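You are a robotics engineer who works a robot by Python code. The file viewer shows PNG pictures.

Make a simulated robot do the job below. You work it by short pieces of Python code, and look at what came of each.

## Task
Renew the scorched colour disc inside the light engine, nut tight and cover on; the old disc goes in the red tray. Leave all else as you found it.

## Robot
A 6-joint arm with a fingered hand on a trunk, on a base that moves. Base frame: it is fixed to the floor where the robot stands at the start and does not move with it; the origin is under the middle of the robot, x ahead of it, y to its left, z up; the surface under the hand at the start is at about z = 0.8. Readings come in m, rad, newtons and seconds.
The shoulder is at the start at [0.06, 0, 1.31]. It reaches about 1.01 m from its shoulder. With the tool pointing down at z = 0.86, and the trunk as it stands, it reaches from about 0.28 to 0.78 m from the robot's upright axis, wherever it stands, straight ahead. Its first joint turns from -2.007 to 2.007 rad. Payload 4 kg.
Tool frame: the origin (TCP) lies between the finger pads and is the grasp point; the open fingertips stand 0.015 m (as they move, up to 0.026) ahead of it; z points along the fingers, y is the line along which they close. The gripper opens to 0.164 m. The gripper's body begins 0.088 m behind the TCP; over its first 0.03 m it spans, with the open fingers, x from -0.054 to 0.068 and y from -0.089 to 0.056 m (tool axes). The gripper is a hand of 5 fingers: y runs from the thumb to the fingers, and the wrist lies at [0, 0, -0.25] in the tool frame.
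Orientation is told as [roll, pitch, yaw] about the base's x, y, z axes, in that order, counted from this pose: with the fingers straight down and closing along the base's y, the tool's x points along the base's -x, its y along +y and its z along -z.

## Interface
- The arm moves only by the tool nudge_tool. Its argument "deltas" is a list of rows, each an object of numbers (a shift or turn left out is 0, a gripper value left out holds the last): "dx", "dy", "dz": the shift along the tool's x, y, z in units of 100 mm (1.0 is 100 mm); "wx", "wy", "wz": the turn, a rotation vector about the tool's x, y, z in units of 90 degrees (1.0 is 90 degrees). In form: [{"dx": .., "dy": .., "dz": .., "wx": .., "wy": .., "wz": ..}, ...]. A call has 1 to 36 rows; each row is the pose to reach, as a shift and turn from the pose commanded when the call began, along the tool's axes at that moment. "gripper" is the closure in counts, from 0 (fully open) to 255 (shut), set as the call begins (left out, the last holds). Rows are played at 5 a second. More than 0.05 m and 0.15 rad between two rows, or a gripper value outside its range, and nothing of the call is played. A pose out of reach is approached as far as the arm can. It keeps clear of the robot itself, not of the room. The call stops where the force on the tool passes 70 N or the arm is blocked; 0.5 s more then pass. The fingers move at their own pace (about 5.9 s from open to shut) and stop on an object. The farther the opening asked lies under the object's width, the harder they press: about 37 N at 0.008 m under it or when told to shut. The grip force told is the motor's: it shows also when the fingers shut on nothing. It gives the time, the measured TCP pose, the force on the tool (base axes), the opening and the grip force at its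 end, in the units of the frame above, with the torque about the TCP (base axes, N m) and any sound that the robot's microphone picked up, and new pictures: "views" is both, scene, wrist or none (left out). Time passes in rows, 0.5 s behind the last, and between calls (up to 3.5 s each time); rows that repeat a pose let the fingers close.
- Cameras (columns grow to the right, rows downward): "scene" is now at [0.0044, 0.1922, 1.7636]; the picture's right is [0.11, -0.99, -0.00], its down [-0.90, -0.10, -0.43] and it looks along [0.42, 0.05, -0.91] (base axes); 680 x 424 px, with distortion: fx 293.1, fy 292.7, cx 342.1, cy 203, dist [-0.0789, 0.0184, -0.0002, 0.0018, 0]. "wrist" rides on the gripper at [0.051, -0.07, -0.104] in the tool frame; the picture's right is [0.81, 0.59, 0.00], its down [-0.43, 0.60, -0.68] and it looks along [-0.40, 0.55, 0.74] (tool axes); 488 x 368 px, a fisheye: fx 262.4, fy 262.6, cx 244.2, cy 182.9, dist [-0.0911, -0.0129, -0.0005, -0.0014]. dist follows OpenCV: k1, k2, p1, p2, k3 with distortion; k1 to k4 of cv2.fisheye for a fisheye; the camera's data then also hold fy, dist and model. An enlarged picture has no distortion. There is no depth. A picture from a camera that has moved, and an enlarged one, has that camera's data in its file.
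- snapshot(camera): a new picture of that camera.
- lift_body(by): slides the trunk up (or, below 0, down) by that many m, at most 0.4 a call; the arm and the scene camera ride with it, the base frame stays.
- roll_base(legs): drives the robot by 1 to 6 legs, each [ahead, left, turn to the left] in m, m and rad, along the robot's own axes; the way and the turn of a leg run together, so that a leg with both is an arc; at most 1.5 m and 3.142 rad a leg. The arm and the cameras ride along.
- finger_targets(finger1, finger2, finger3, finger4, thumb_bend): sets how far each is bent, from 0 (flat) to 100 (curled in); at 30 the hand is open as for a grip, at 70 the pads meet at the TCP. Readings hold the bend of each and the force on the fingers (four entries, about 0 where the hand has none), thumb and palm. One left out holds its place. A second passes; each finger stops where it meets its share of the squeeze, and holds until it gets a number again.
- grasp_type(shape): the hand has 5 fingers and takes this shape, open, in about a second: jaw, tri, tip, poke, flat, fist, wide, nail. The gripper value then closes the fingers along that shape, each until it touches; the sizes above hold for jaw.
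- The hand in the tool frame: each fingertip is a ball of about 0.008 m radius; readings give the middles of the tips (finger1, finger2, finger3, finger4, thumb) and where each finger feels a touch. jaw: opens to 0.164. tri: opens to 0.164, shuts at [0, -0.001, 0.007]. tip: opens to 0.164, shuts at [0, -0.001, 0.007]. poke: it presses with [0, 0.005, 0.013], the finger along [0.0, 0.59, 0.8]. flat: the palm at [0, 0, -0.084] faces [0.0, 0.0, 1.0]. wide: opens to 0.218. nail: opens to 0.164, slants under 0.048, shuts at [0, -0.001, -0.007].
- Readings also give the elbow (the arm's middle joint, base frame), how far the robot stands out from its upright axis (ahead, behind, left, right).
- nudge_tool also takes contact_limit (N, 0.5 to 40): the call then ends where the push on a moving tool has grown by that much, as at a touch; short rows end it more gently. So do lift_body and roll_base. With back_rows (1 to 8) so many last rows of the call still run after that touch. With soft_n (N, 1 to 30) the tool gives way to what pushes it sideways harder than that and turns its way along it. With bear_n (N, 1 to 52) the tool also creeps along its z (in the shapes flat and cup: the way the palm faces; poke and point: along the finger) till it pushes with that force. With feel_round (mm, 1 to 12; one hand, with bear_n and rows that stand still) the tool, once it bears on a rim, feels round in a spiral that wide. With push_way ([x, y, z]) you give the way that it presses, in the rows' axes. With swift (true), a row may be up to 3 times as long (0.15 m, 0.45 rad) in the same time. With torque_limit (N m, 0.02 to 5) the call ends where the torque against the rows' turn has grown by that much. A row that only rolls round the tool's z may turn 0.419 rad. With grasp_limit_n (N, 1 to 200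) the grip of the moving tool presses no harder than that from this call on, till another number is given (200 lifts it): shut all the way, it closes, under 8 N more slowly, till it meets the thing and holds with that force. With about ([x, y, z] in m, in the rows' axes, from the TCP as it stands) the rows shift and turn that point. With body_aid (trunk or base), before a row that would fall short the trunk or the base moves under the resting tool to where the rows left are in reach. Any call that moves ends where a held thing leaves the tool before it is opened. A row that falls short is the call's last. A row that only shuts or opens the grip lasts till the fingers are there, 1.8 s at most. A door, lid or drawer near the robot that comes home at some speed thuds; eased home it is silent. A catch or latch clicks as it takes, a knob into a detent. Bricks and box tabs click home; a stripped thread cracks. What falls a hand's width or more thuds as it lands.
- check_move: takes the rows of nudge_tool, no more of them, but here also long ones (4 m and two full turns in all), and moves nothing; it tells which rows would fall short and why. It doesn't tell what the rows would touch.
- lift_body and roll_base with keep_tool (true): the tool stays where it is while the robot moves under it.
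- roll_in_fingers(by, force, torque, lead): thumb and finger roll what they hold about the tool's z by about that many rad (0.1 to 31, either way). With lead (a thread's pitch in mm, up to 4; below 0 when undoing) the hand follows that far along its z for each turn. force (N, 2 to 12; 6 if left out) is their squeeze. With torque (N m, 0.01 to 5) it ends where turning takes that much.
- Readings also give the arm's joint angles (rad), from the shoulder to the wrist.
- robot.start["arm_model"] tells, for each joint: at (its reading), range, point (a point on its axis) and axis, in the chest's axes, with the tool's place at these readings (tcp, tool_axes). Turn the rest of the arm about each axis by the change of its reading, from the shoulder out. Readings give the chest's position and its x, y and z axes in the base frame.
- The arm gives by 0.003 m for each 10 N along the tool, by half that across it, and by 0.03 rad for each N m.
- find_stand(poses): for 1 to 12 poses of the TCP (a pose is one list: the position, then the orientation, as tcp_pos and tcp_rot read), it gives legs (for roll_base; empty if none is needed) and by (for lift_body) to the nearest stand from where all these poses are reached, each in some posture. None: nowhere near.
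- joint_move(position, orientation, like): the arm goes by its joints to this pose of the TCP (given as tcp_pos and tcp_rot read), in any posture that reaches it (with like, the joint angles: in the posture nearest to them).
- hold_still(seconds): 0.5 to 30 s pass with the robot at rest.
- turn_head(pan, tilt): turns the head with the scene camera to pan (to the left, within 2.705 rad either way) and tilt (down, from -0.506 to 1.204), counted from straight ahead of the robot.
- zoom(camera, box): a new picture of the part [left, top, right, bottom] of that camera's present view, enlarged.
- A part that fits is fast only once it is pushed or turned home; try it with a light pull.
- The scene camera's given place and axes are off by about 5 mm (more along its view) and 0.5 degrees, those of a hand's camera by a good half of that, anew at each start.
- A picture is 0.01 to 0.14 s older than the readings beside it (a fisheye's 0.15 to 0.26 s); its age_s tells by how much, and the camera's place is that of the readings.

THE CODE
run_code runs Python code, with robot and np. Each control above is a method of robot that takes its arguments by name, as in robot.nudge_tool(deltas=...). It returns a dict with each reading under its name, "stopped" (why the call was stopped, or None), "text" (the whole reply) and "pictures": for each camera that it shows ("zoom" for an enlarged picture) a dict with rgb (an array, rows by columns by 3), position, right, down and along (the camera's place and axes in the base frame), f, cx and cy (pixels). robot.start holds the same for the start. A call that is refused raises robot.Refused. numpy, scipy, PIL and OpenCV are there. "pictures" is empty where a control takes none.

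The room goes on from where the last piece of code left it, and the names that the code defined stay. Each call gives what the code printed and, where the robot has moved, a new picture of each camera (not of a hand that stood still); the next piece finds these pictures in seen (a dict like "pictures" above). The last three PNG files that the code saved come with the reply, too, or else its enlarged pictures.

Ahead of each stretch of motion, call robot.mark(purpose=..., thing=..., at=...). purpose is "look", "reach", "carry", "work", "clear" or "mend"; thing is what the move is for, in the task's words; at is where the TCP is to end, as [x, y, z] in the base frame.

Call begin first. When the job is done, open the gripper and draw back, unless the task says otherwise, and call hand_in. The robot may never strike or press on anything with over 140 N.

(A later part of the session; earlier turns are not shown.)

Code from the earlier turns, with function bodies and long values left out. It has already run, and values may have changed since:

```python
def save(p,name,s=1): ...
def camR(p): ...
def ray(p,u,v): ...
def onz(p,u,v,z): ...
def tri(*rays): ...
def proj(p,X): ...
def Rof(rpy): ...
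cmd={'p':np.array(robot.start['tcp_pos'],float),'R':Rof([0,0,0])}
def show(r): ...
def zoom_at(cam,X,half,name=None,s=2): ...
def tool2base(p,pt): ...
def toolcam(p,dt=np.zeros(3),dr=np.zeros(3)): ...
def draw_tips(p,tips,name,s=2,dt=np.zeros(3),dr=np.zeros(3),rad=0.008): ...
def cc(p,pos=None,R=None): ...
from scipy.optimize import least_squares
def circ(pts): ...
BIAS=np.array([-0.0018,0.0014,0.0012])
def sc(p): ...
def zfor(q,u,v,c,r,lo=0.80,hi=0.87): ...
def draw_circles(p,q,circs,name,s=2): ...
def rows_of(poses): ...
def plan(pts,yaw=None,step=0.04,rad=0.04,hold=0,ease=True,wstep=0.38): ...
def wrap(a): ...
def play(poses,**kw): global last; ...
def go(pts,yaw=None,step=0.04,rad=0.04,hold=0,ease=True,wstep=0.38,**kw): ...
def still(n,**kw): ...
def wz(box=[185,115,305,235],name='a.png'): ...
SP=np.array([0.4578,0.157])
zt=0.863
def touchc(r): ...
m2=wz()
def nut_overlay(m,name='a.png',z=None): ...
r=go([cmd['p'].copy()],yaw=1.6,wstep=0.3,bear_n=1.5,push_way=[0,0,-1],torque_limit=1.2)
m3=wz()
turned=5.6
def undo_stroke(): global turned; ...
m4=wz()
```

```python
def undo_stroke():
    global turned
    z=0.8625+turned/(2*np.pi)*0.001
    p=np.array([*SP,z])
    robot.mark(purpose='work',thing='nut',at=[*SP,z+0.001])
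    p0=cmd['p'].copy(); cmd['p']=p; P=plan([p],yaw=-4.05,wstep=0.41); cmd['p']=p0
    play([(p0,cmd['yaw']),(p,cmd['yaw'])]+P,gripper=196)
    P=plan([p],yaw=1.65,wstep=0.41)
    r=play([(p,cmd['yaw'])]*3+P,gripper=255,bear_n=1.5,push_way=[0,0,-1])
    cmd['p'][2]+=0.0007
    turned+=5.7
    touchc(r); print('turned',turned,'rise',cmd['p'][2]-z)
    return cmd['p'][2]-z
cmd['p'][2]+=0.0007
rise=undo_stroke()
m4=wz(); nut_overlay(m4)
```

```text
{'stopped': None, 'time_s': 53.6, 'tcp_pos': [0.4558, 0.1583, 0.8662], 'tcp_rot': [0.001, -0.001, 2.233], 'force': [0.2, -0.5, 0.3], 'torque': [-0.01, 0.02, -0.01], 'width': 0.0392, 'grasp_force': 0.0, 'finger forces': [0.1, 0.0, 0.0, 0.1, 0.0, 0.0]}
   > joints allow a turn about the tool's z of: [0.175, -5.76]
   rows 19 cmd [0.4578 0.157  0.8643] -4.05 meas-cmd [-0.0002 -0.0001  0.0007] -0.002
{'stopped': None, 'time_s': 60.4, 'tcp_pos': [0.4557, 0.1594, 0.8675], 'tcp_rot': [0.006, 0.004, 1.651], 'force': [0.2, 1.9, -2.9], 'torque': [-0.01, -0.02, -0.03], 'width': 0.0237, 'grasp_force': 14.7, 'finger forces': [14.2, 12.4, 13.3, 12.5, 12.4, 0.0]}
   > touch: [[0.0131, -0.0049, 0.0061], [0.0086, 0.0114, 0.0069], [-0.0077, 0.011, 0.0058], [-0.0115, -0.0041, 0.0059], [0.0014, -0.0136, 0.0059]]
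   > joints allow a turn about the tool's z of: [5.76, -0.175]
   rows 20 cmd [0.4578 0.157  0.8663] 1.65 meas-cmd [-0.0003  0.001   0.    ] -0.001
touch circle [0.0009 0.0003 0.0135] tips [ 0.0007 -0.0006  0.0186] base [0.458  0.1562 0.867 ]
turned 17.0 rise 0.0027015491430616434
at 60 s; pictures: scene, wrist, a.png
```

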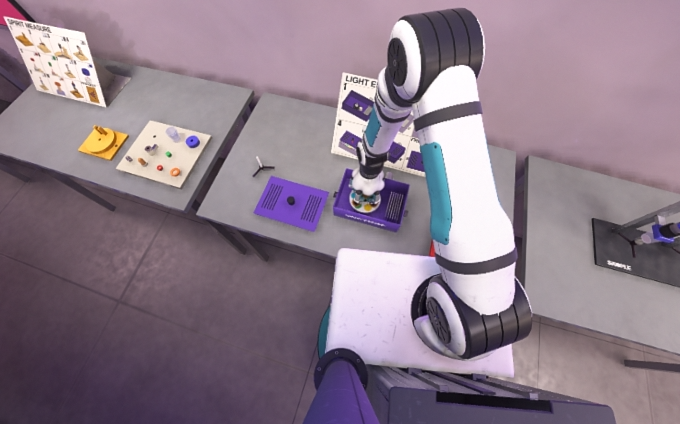

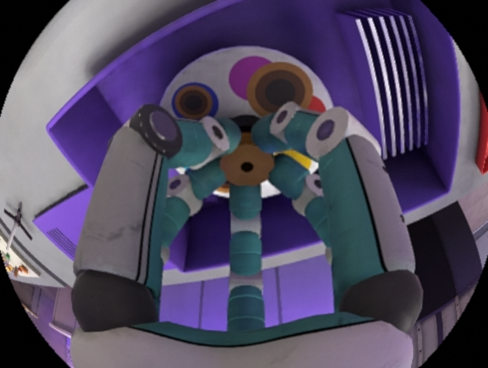

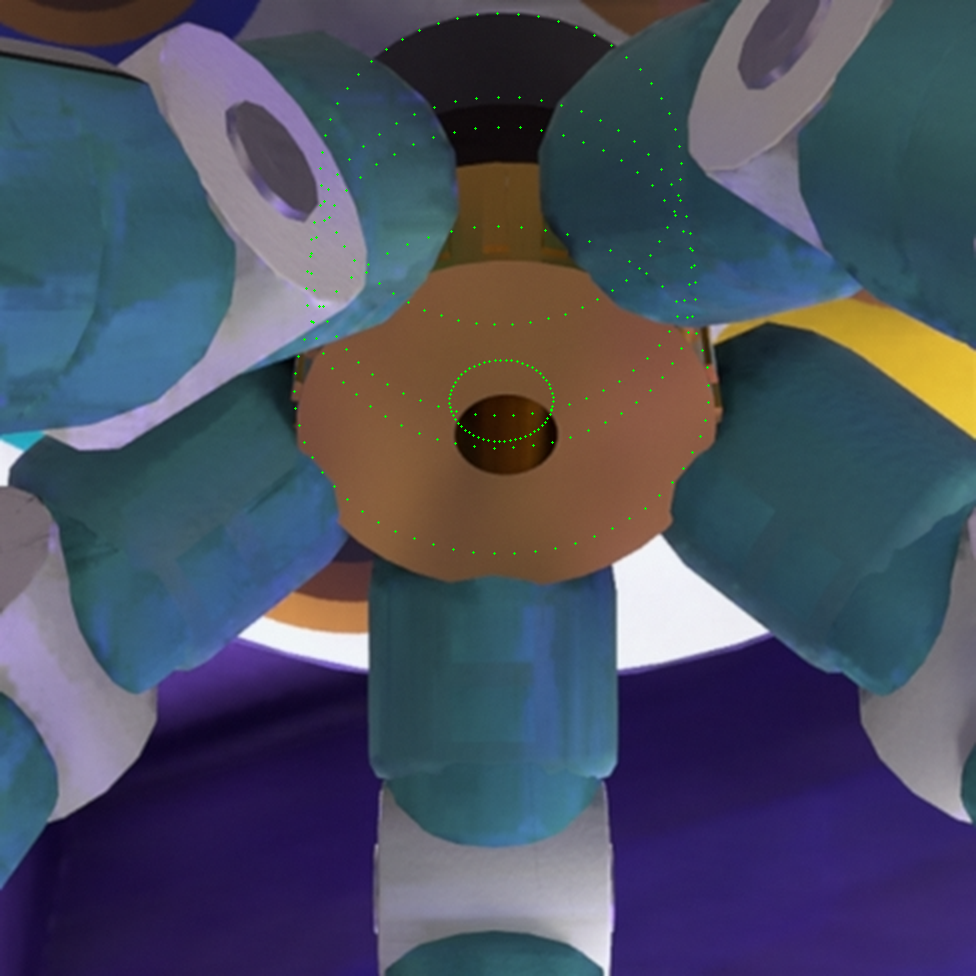

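```python
rise=undo_stroke()
m4=wz(); nut_overlay(m4)
```

```text
{'stopped': None, 'time_s': 65.5, 'tcp_pos': [0.456, 0.1591, 0.8678], 'tcp_rot': [0.0, 0.0, 2.227], 'force': [-0.3, 0.0, -0.5], 'torque': [0.03, 0.01, 0.01], 'width': 0.0377, 'grasp_force': 0.2, 'finger forces': [0.0, 0.0, 0.1, 0.1, 0.1, 0.0]}
   > joints allow a turn about the tool's z of: [0.175, -5.76]
   rows 19 cmd [0.4578 0.157  0.8652] -4.05 meas-cmd [0.     0.0007 0.0014] -0.008
{'stopped': None, 'time_s': 72.3, 'tcp_pos': [0.4576, 0.1594, 0.8701], 'tcp_rot': [-0.002, 0.002, 1.65], 'force': [2.9, 0.6, -3.4], 'torque': [0.01, -0.01, -0.02], 'width': 0.0198, 'grasp_force': 15.2, 'finger forces': [15.0, 13.2, 13.4, 12.1, 16.7, 0.1]}
   > touch: [[0.0129, -0.0048, 0.007], [0.0081, 0.011, 0.0055], [-0.0078, 0.0114, 0.0054], [-0.0118, -0.0038, 0.0058], [0.0009, -0.0125, 0.0069]]
   > joints allow a turn about the tool's z of: [5.76, -0.175]
   rows 20 cmd [0.4578 0.157  0.8689] 1.65 meas-cmd [0.0016 0.001  0.    ] -0.002
touch circle [0.0005 0.0006 0.0132] tips [-0.0001  0.0009  0.0185] base [0.4571 0.1567 0.8696]
turned 22.7 rise 0.004394365967437808
at 72 s; pictures: scene, wrist, a.png
```

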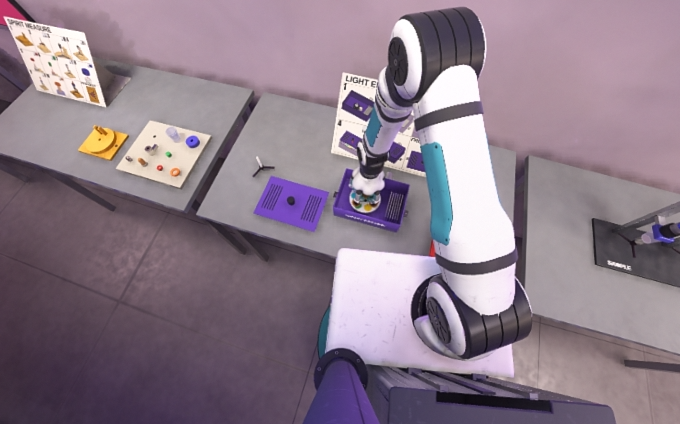

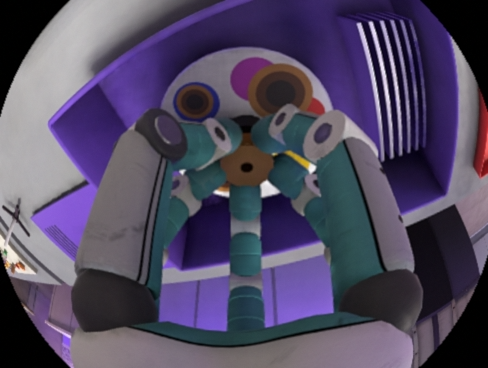

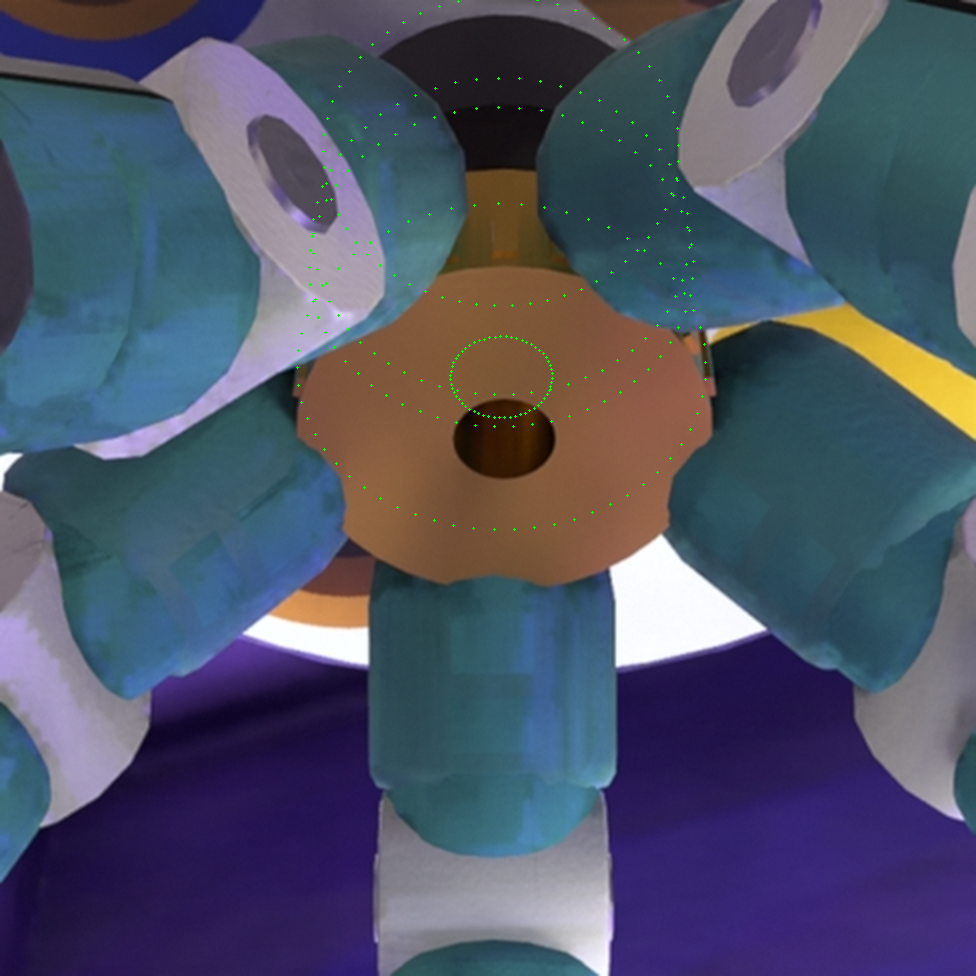

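```python
cmd['p'][2]=0.8692
def undo_stroke():
    global turned
    z=0.8622+turned/(2*np.pi)*0.001
    p=np.array([*SP,z])
    robot.mark(purpose='work',thing='nut',at=[*SP,z+0.001])
    p0=cmd['p'].copy(); cmd['p']=p; P=plan([p],yaw=-4.05,wstep=0.41); cmd['p']=p0
    r=play([(p0,cmd['yaw']),(p,cmd['yaw'])]+P,gripper=196)
    nut_overlay(wz(),'b.png',z+0.0008)
    P=plan([p],yaw=1.65,wstep=0.41)
    cmd['p'][2]+=0.5*(r['tcp_pos'][2]-BIAS[2]-z)
    r=play([(p,cmd['yaw'])]*3+P,gripper=255,bear_n=1.5,push_way=[0,0,-1])
    cmd['p'][2]+=0.0007
    turned+=5.7
    touchc(r); print('turned',turned,'rise',cmd['p'][2]-z)
    return cmd['p'][2]-z
rise=undo_stroke()
m4=wz(); nut_overlay(m4)
```

```text
{'stopped': None, 'time_s': 77.9, 'tcp_pos': [0.4567, 0.1582, 0.8669], 'tcp_rot': [0.0, 0.001, 2.23], 'force': [0.1, -0.3, -0.6], 'torque': [-0.01, 0.0, -0.01], 'width': 0.0404, 'grasp_force': 0.0, 'finger forces': [0.0, 0.0, 0.0, 0.1, 0.0, 0.0]}
   > joints allow a turn about the tool's z of: [0.175, -5.76]
   rows 19 cmd [0.4578 0.157  0.8658] -4.05 meas-cmd [ 0.0007 -0.0002 -0.0001] -0.005
{'stopped': None, 'time_s': 84.7, 'tcp_pos': [0.4573, 0.1582, 0.8721], 'tcp_rot': [0.001, 0.003, 1.65], 'force': [0.2, 0.0, -0.9], 'torque': [-0.01, -0.03, 0.0], 'width': 0.0241, 'grasp_force': 14.9, 'finger forces': [13.6, 11.6, 11.6, 14.6, 13.7, 0.1]}
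   > touch: [[0.0134, -0.005, 0.0055], [0.0078, 0.0105, 0.0045], [-0.009, 0.0094, 0.0049], [-0.0123, -0.0044, 0.0061], [0.0007, -0.0119, 0.0064]]
   > joints allow a turn about the tool's z of: [5.76, -0.175]
   rows 20 cmd [0.4578 0.157  0.8709] 1.65 meas-cmd [ 0.0013 -0.0002  0.    ] -0.002
touch circle [0.0005 0.0003 0.0131] tips [-0.0001  0.      0.0181] base [0.4577 0.1568 0.8716]
turned 28.4 rise 0.005787182791814005
at 85 s; pictures: scene, wrist, b.png, a.png
```

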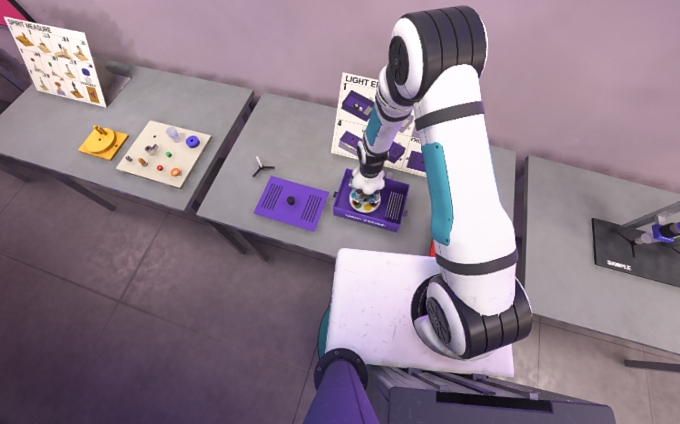

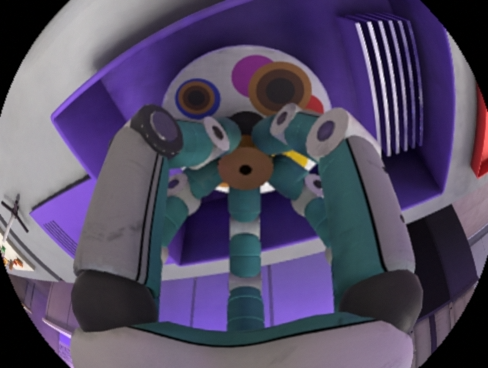

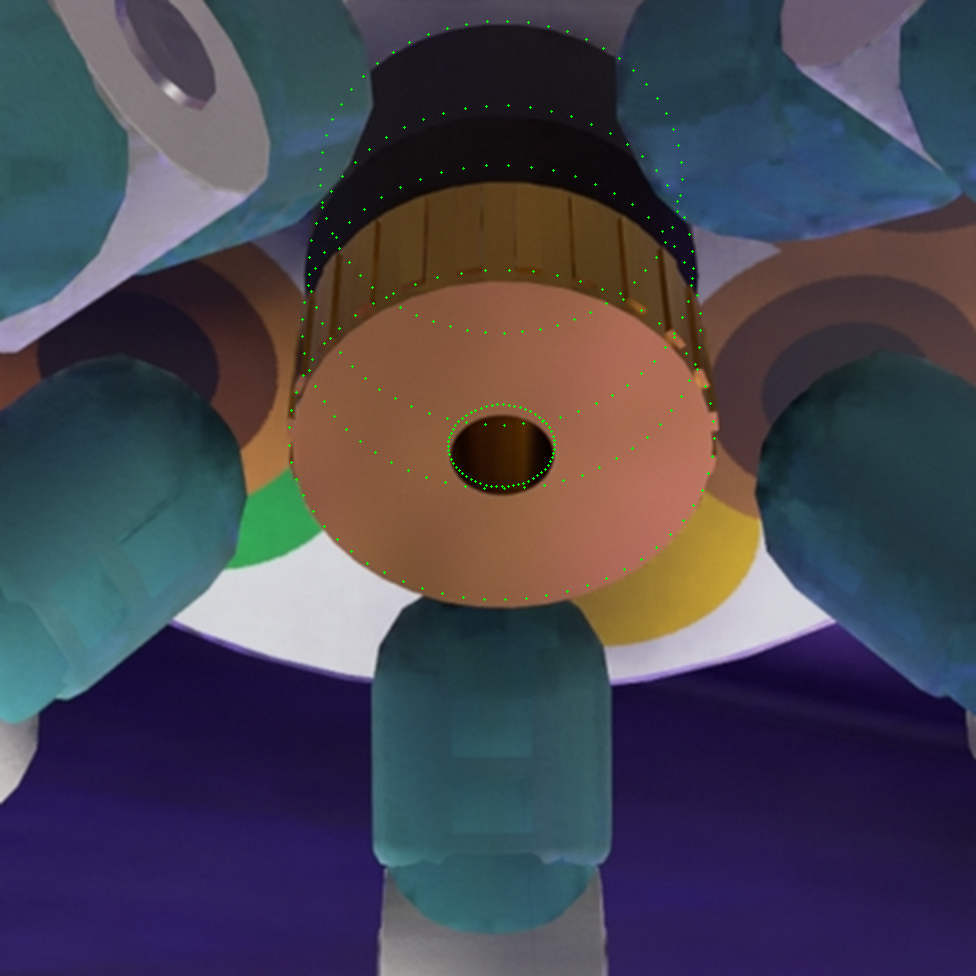

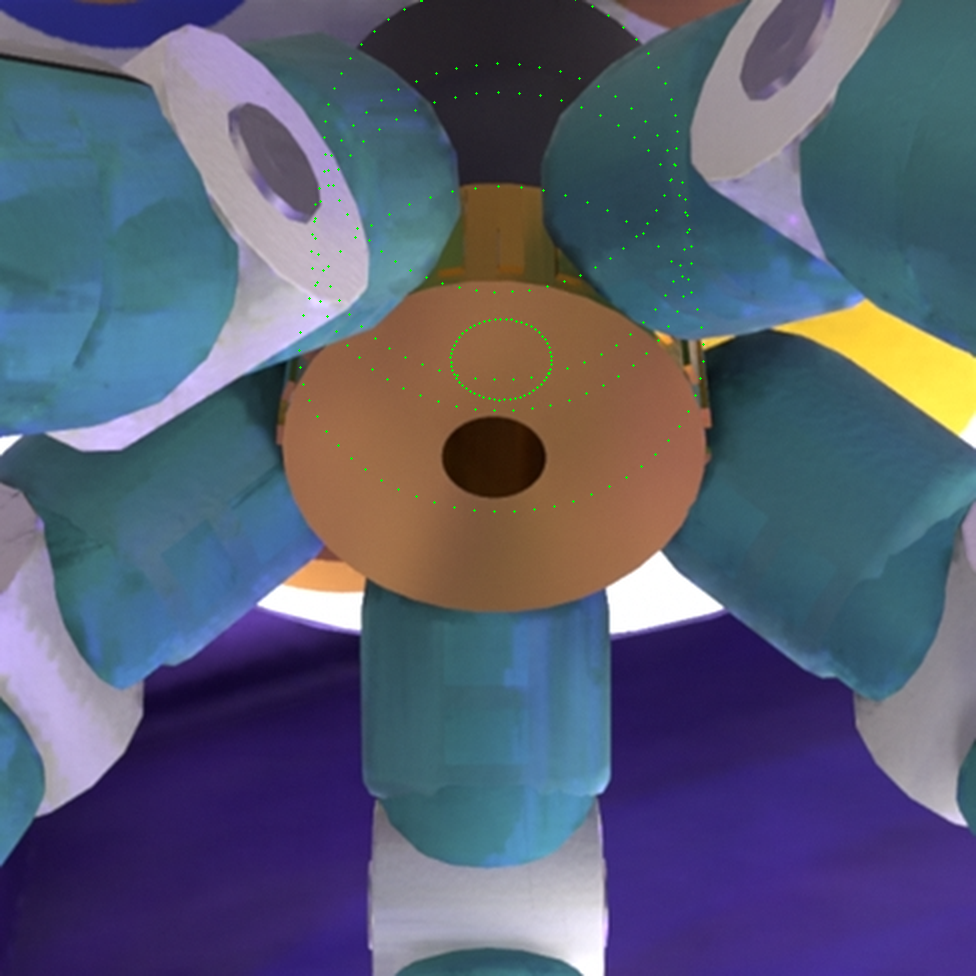

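```python
cmd['p'][2]=0.871
KN=np.array([0.4258,0.4145])
robot.mark(purpose='carry',thing='nut',at=[*KN,0.858])
r=go([[*SP,0.886]],step=0.005,ease=False,contact_limit=6)
if not r['stopped']:
    r=go([[*SP,0.925],[*KN,0.925],[*KN,0.86]],step=0.035,rad=0.04)
    m5=wz([165,75,325,235])
    draw_circles(m5,cc(m5),[([*KN,0.8355],0.012),([*KN,0.8335],0.014),([*KN,0.811],0.014)],'a.png')
    zoom_at('scene',[0.43,0.42,0.85],25,'c.png',1.5)
```

```text
{'stopped': None, 'time_s': 85.8, 'tcp_pos': [0.4557, 0.1564, 0.8876], 'tcp_rot': [-0.001, 0.003, 1.648], 'force': [0.2, 0.2, -0.6], 'torque': [0.0, -0.03, 0.0], 'width': 0.0234, 'grasp_force': 15.9, 'finger forces': [13.1, 16.5, 12.9, 10.8, 9.5, 0.0]}
   > touch: [[0.0111, -0.0067, 0.0046], [0.0113, 0.0135, 0.0068], [-0.0094, 0.0101, 0.0052], [-0.009, -0.0026, 0.0052], [0.0011, -0.0089, 0.0041]]
   > joints allow a turn about the tool's z of: [5.76, -0.175]
   rows 3 cmd [0.4578 0.157  0.886 ] 1.65 meas-cmd [-0.0003 -0.002   0.0004] -0.004
{'stopped': None, 'time_s': 88.9, 'tcp_pos': [0.4256, 0.4167, 0.8624], 'tcp_rot': [0.001, 0.003, 1.648], 'force': [-0.2, -0.6, -1.4], 'torque': [0.03, 0.02, 0.0], 'width': 0.0229, 'grasp_force': 14.6, 'finger forces': [16.4, 18.2, 16.8, 7.4, 3.1, 0.0]}
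   > touch: [[0.0123, -0.0035, 0.0061], [0.0105, 0.0149, 0.007], [-0.0083, 0.0112, 0.006], [-0.0091, -0.0019, 0.0062], [0.001, -0.0074, 0.0048]]
   > joints allow a turn about the tool's z of: [5.236, -0.524]
   rows 13 cmd [0.4258 0.4145 0.86  ] 1.65 meas-cmd [0.0016 0.0008 0.0012] -0.004
at 89 s; pictures: scene, wrist, a.png, c.png
```

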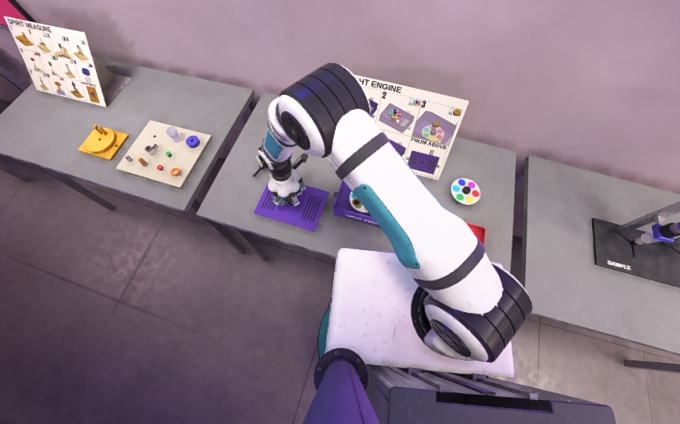

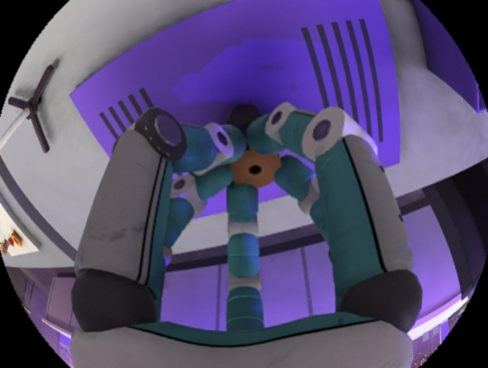

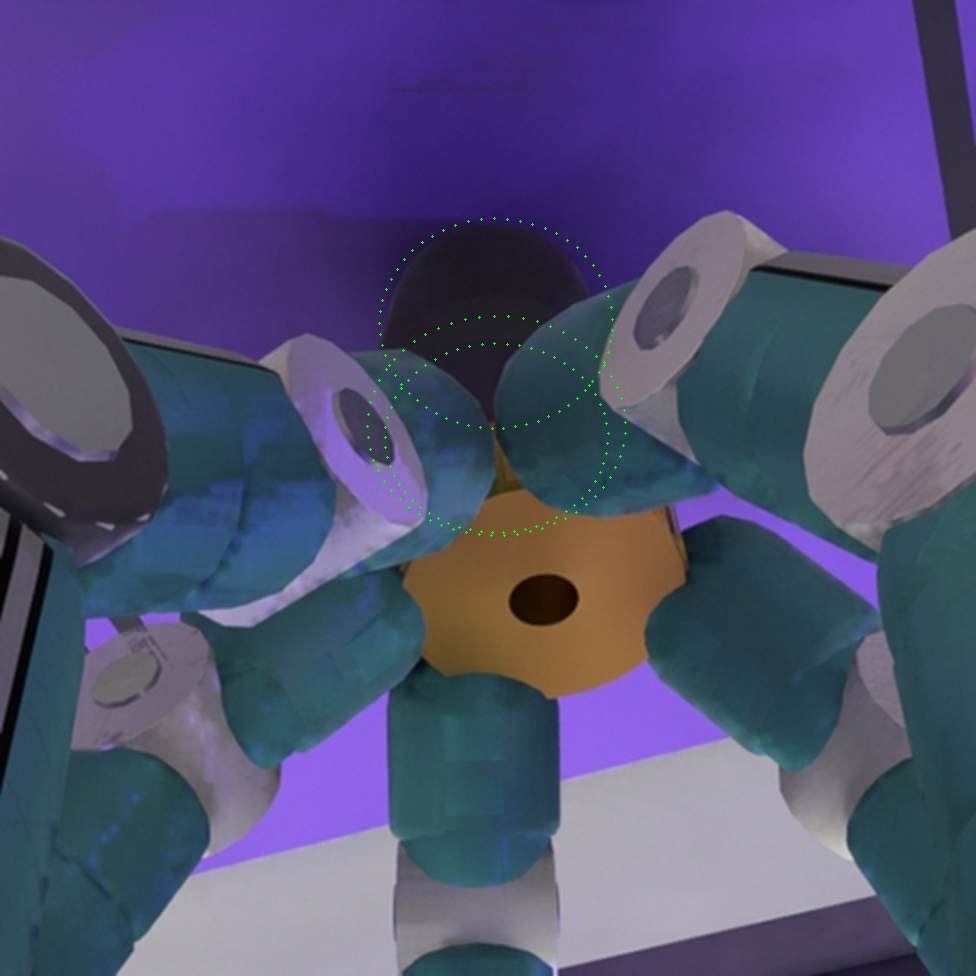

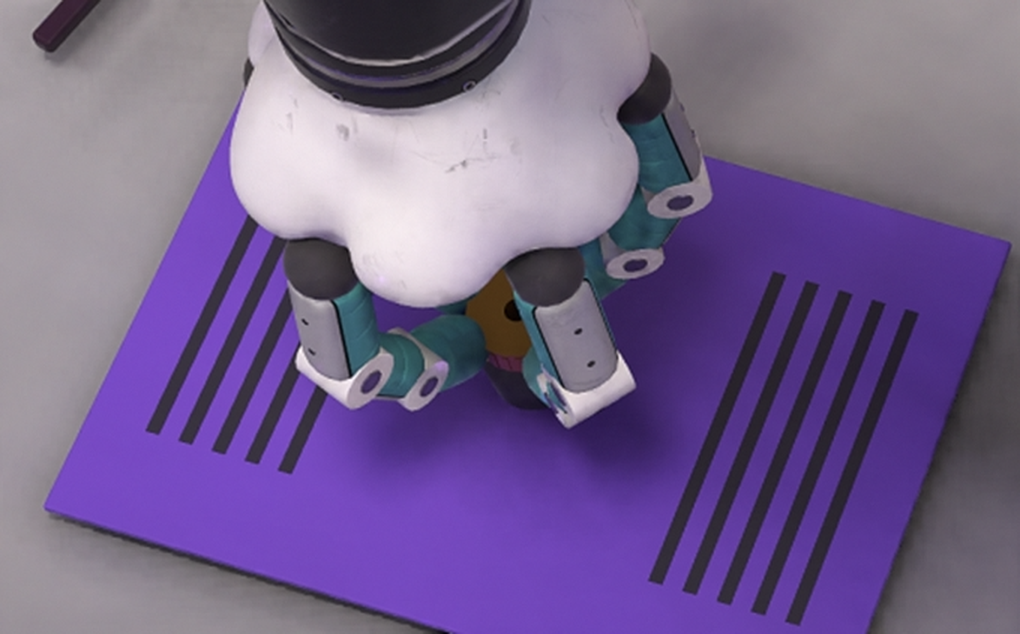

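```python
touchc(last)
m6=wz([222,138,288,200],'a.png')
def fit_circle3d(q,sets,x0,s=2):
    # sets: [(pixel pts, radius, depth below top)], pose x,y,z,tiltx,tilty (base axes)
    def res(x):
        n=np.array([x[3],x[4],1.]); n/=np.linalg.norm(n); out=[]
        for pts,rr,dz in sets:
            c=x[:3]-n*dz
            for u,v in pts:
                o,d=ray(q,(u+.5)/s-.5,(v+.5)/s-.5); P=o+d*np.dot(c-o,n)/np.dot(d,n); out.append((np.linalg.norm(P-c)-rr)*1000)
        return out
    f=least_squares(res,x0,x_scale=[.001,.001,.001,.05,.05]); return f.x,np.round(f.fun,2)
print(fit_circle3d(cc(m5),[([(509,602),(579,598),(545,574),(543,626)],0.00342,0),([(556,698),(600,689),(645,661),(526,490),(490,497),(662,527),(685,575),(403,580),(412,558)],0.01395,0)],[*KN,0.86,0,0]))
```

```text
touch circle [0.0024 0.0048 0.0128] tips [0.0022 0.0041 0.0178] base [0.4215 0.4118 0.86  ]
(array([ 0.4204,  0.4124,  0.8578, -0.0627, -0.0234]), array([-0.04,  0.06,  0.04, -0.04, -0.05,  0.19, -0.13, -0.15,  0.06,
        0.04, -0.04,  0.03,  0.03]))
at 89 s; pictures: a.png
```

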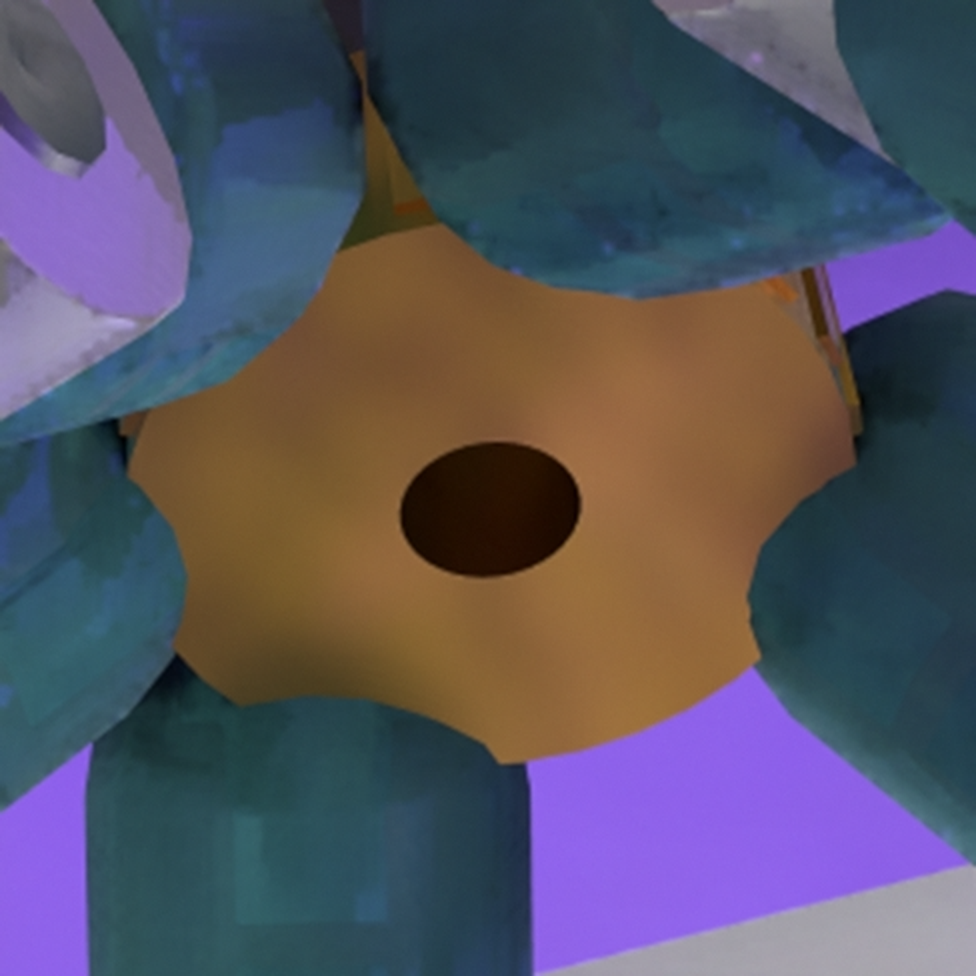

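```python
T=KN+np.array([0.0038,0.0022])
robot.mark(purpose='carry',thing='nut',at=[*T,0.848])
r=go([[*T,0.857],[*T,0.842]],step=0.0015,rad=0.002,ease=False,contact_limit=3)
touchc(r)
m5=wz([165,75,325,235])
draw_circles(m5,cc(m5),[([*KN,0.8355],0.012),([*KN,0.8335],0.014),([*KN,0.811],0.014)],'a.png')
```

```text
{'stopped': "stopped in row 8: the force on the tool changed by as much as was asked; the commanded pose now lies on the row's line, as far along as the tool got", 'time_s': 91.1, 'tcp_pos': [0.4289, 0.4175, 0.855], 'tcp_rot': [0.001, 0.003, 1.648], 'force': [-0.1, 0.3, 0.7], 'torque': [-0.01, -0.01, 0.01], 'width': 0.0227, 'grasp_force': 15.2, 'finger forces': [15.9, 19.0, 17.3, 7.2, 3.2, 0.0]}
   > touch: [[0.012, -0.0039, 0.0063], [0.0098, 0.0146, 0.006], [-0.0087, 0.0108, 0.0049], [-0.0094, -0.0023, 0.0057], [0.0012, -0.0099, 0.0049]]
   > joints allow a turn about the tool's z of: [5.411, -0.524]
   > stopped in row 8: the force on the tool changed by as much as was asked; the commanded pose now lies on the row's line, as far along as the tool got
   rows 14 cmd [0.4296 0.4167 0.8538] 1.65 meas-cmd [ 0.0011 -0.0006  0.    ] -0.004
touch circle [0.002  0.0037 0.0131] tips [0.0017 0.0037 0.0182] base [0.4261 0.4146 0.8538]
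at 91 s; pictures: scene, wrist, a.png
```

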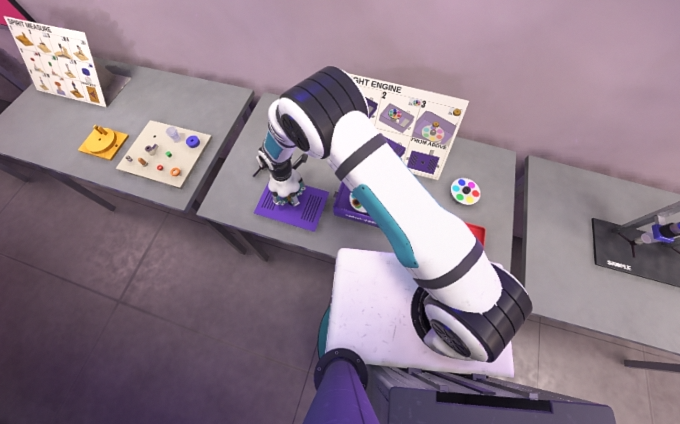

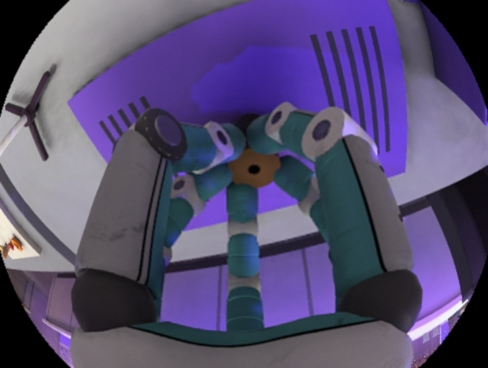

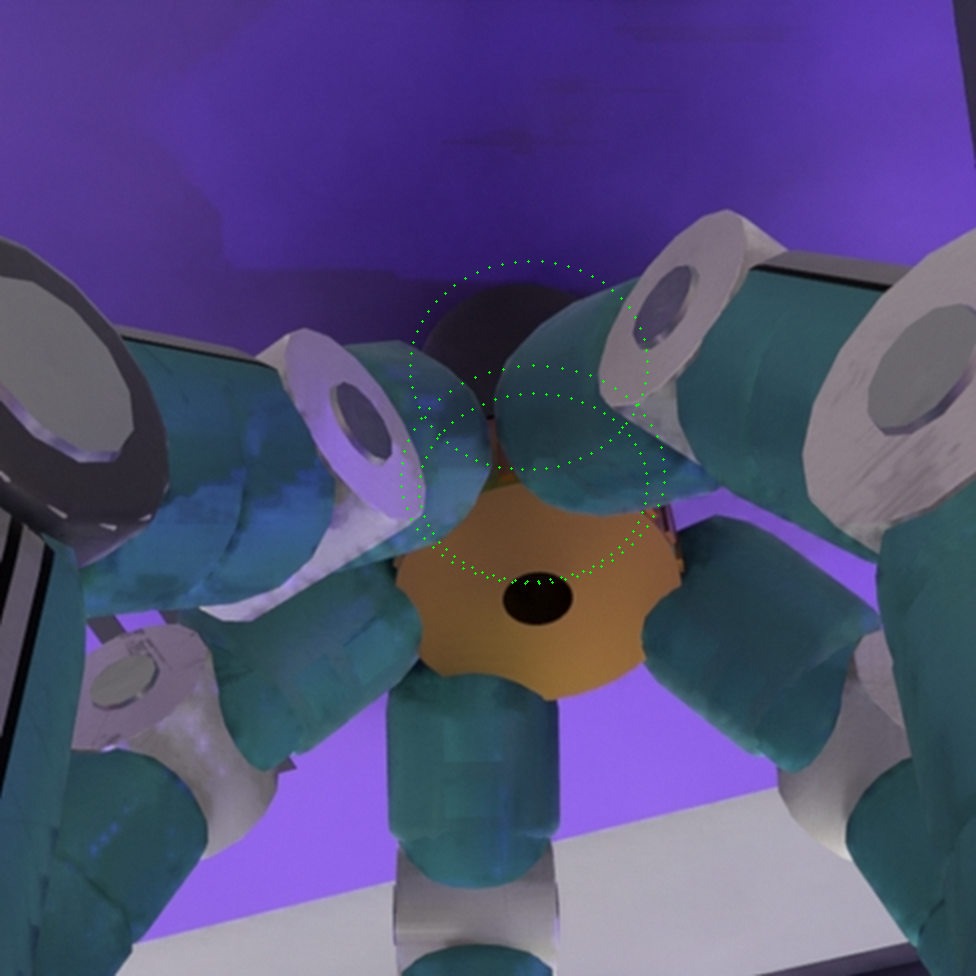

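```python
cmd['p'][2]=0.8528
robot.mark(purpose='clear',thing='nut',at=list(cmd['p']))
r=still(2,gripper=182)
m7=wz([165,75,325,235])
draw_circles(m7,cc(m7),[([*KN,0.8355],0.012),([*KN,0.8335],0.014),([*KN,0.811],0.014),([*KN,0.8515],0.014)],'a.png')
```

```text
{'stopped': None, 'time_s': 92.7, 'tcp_pos': [0.4288, 0.4174, 0.8548], 'tcp_rot': [0.001, 0.003, 1.648], 'force': [-0.1, -0.6, 0.2], 'torque': [-0.01, -0.01, -0.04], 'width': 0.047, 'grasp_force': 0.0, 'finger forces': [0.1, 0.1, 0.0, 0.0, 0.0, 0.0]}
   > mean force: [0.08, -0.05, 0.44]
   > joints allow a turn about the tool's z of: [5.411, -0.524]
   rows 2 cmd [0.4296 0.4167 0.8528] 1.65 meas-cmd [ 0.001  -0.0007  0.0008] -0.004
at 93 s; pictures: scene, wrist, a.png
```

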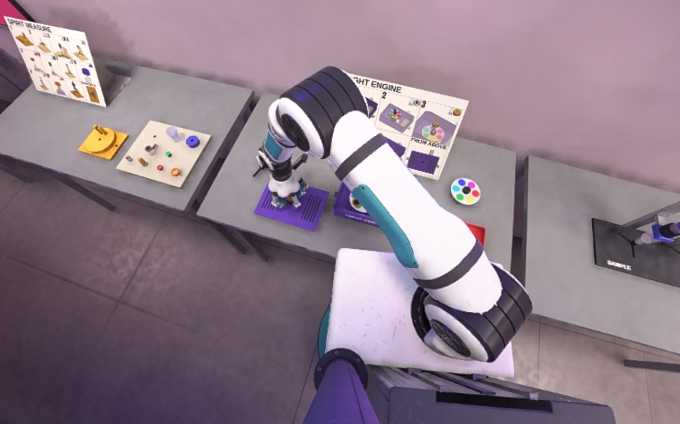

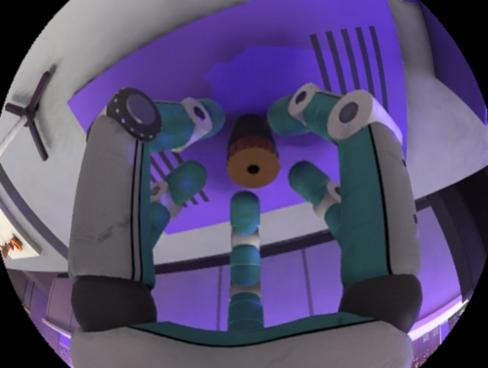

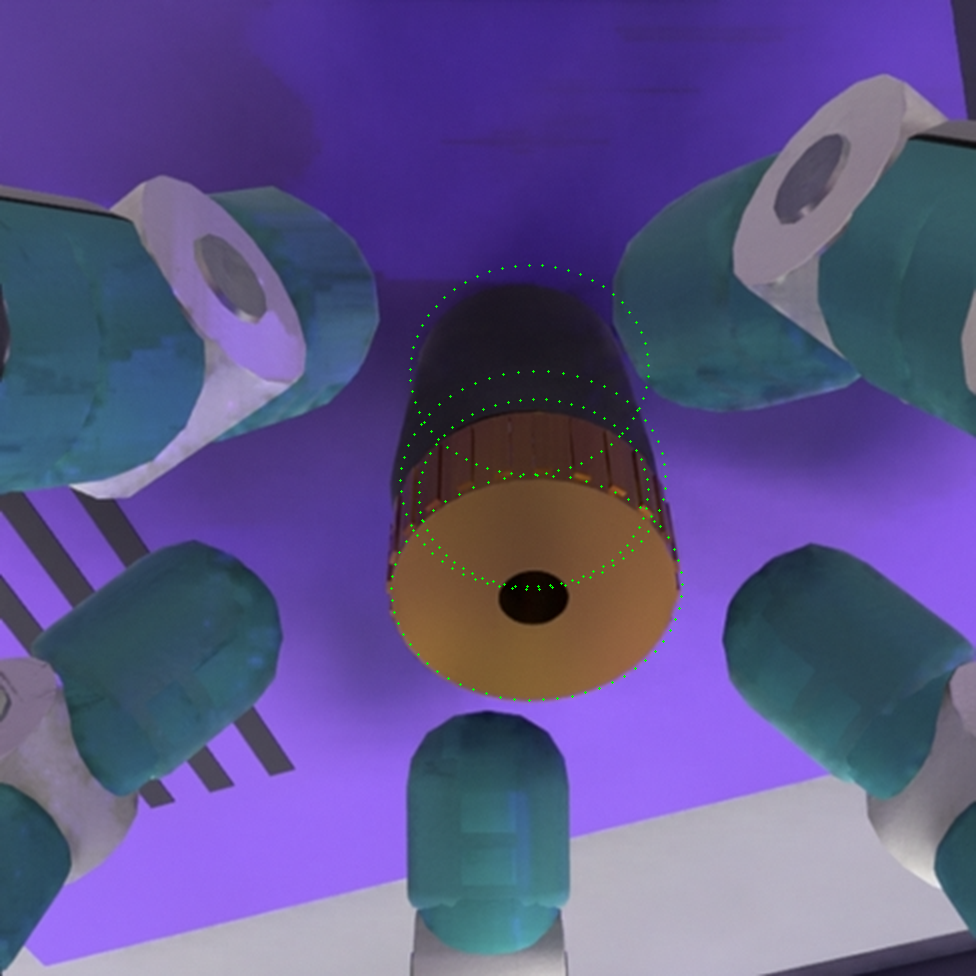

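```python
robot.mark(purpose='reach',thing='old disc',at=[*SP,0.856])
p=cmd['p']
r=go([[p[0],p[1],0.925],[*SP,0.925],[*SP,0.856]],yaw=0.0,step=0.035,rad=0.035,wstep=0.149)
h1=wz()
draw_circles(h1,cc(h1),[([*SP,0.858],0.002),([*SP,0.847],0.0035),([*SP,0.847],0.014),([*SP,0.835],0.014)],'a.png')
zoom_at('scene',[0.43,0.42,0.85],25,'c.png',1.5);
```

```text
{'stopped': None, 'time_s': 96.1, 'tcp_pos': [0.4561, 0.1581, 0.857], 'tcp_rot': [-0.001, 0.0, -0.003], 'force': [0.4, -0.7, -0.6], 'torque': [0.0, -0.01, -0.01], 'width': 0.047, 'grasp_force': 0.0, 'finger forces': [0.1, 0.0, 0.0, 0.0, 0.1, 0.0]}
   > joints allow a turn about the tool's z of: [4.189, -1.745]
   rows 15 cmd [0.4578 0.157  0.856 ] 0.0 meas-cmd [ 0.0001 -0.0003 -0.0002] -0.005
at 96 s; pictures: scene, wrist, a.png, c.png
```

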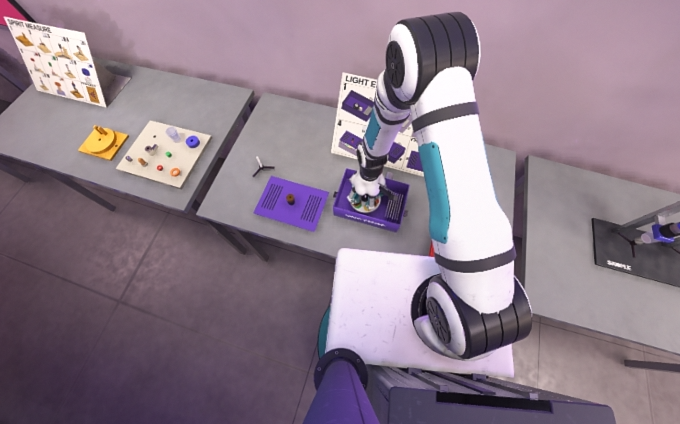

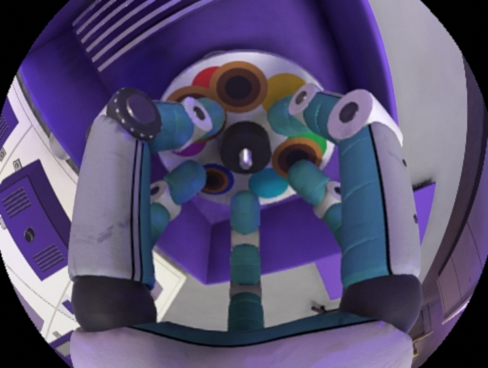

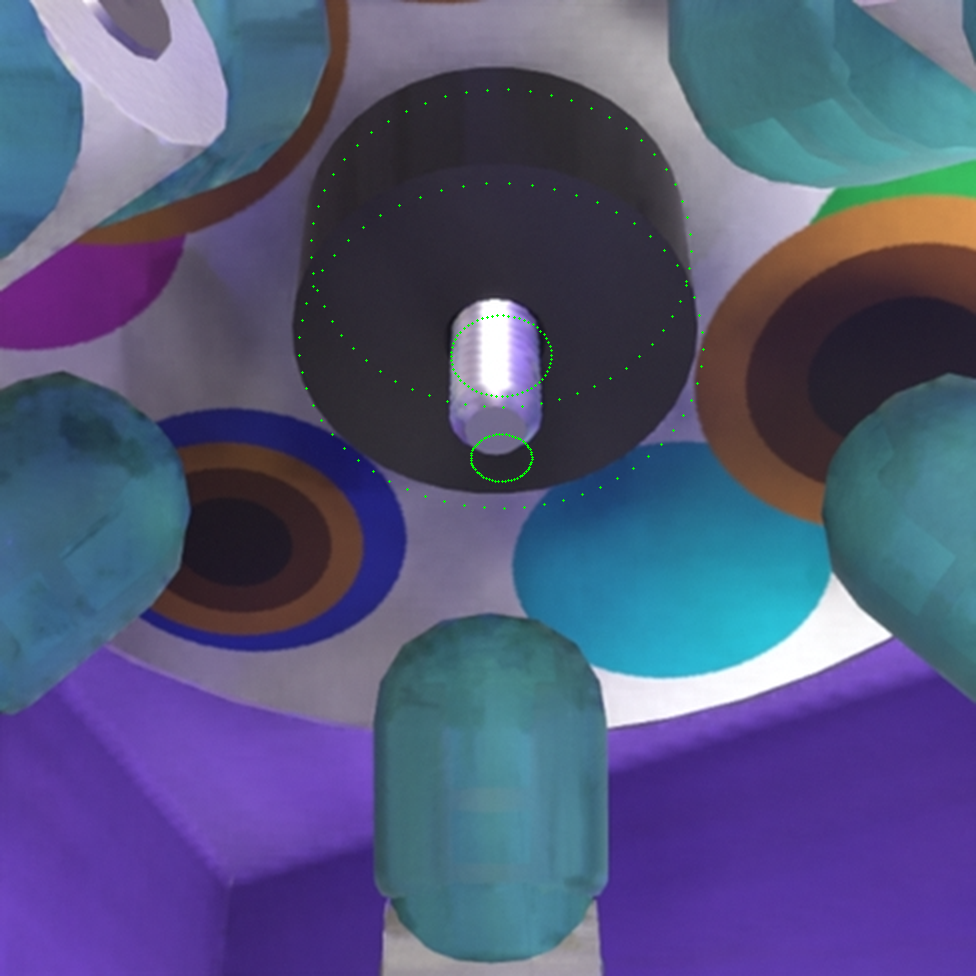

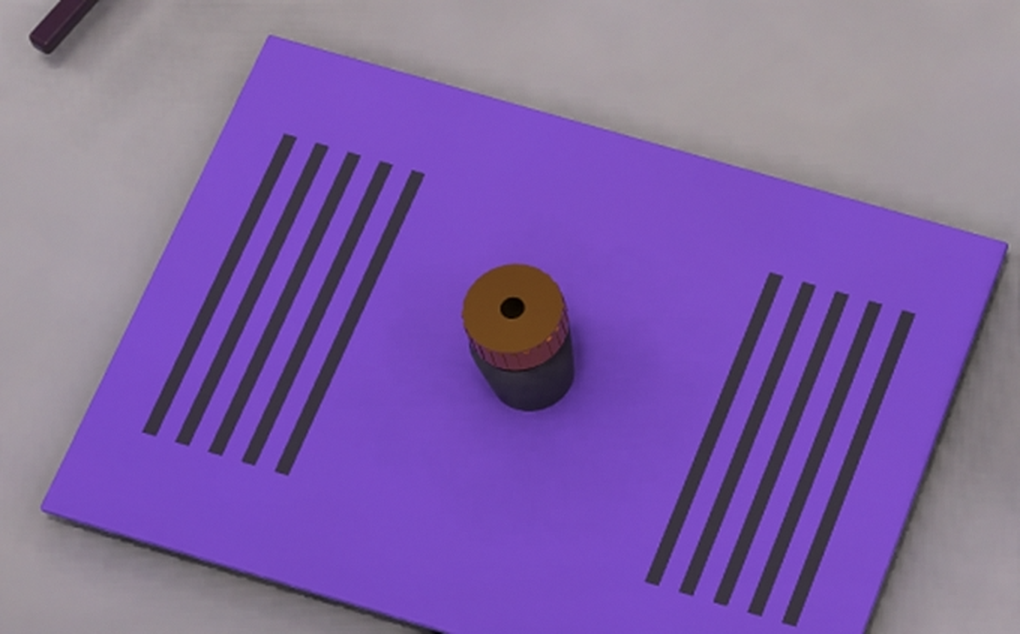

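```python
print(onz(cc(h1),495/2,338/2,0.847))
H=np.array([0.4576,0.1562])
robot.mark(purpose='reach',thing='old disc',at=[*H,0.849])
r=go([[*H,0.853],[*H,0.845]],step=0.0015,rad=0.002,ease=False,contact_limit=2.5,gripper=196)
print(r['fingertips'])
h2=wz()
draw_circles(h2,cc(h2),[([*SP,0.857],0.002),([*SP,0.847],0.0035),([*SP,0.847],0.014),([*SP,0.835],0.014)],'a.png')
```

```text
[0.4572 0.1555 0.847 ]
{'stopped': "stopped in row 7: the force on the tool changed by as much as was asked; the commanded pose now lies on the row's line, as far along as the tool got", 'time_s': 98.0, 'tcp_pos': [0.4569, 0.1579, 0.851], 'tcp_rot': [-0.001, 0.0, -0.001], 'force': [-0.4, 0.1, -0.7], 'torque': [0.01, 0.0, -0.01], 'width': 0.0385, 'grasp_force': 0.2, 'finger forces': [0.0, 0.1, 0.0, 0.0, 0.1, 0.1]}
   > joints allow a turn about the tool's z of: [4.189, -1.745]
   > stopped in row 7: the force on the tool changed by as much as was asked; the commanded pose now lies on the row's line, as far along as the tool got
   rows 8 cmd [0.4576 0.1562 0.8498] 0.0 meas-cmd [0.0011 0.0003 0.    ] -0.003
[[0.0261, -0.008, 0.0062], [0.0154, 0.0218, 0.0055], [-0.0162, 0.0226, 0.0052], [-0.0264, -0.0094, 0.0057], [0.0004, -0.0273, 0.0061]]
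at 98 s; pictures: scene, wrist, a.png
```

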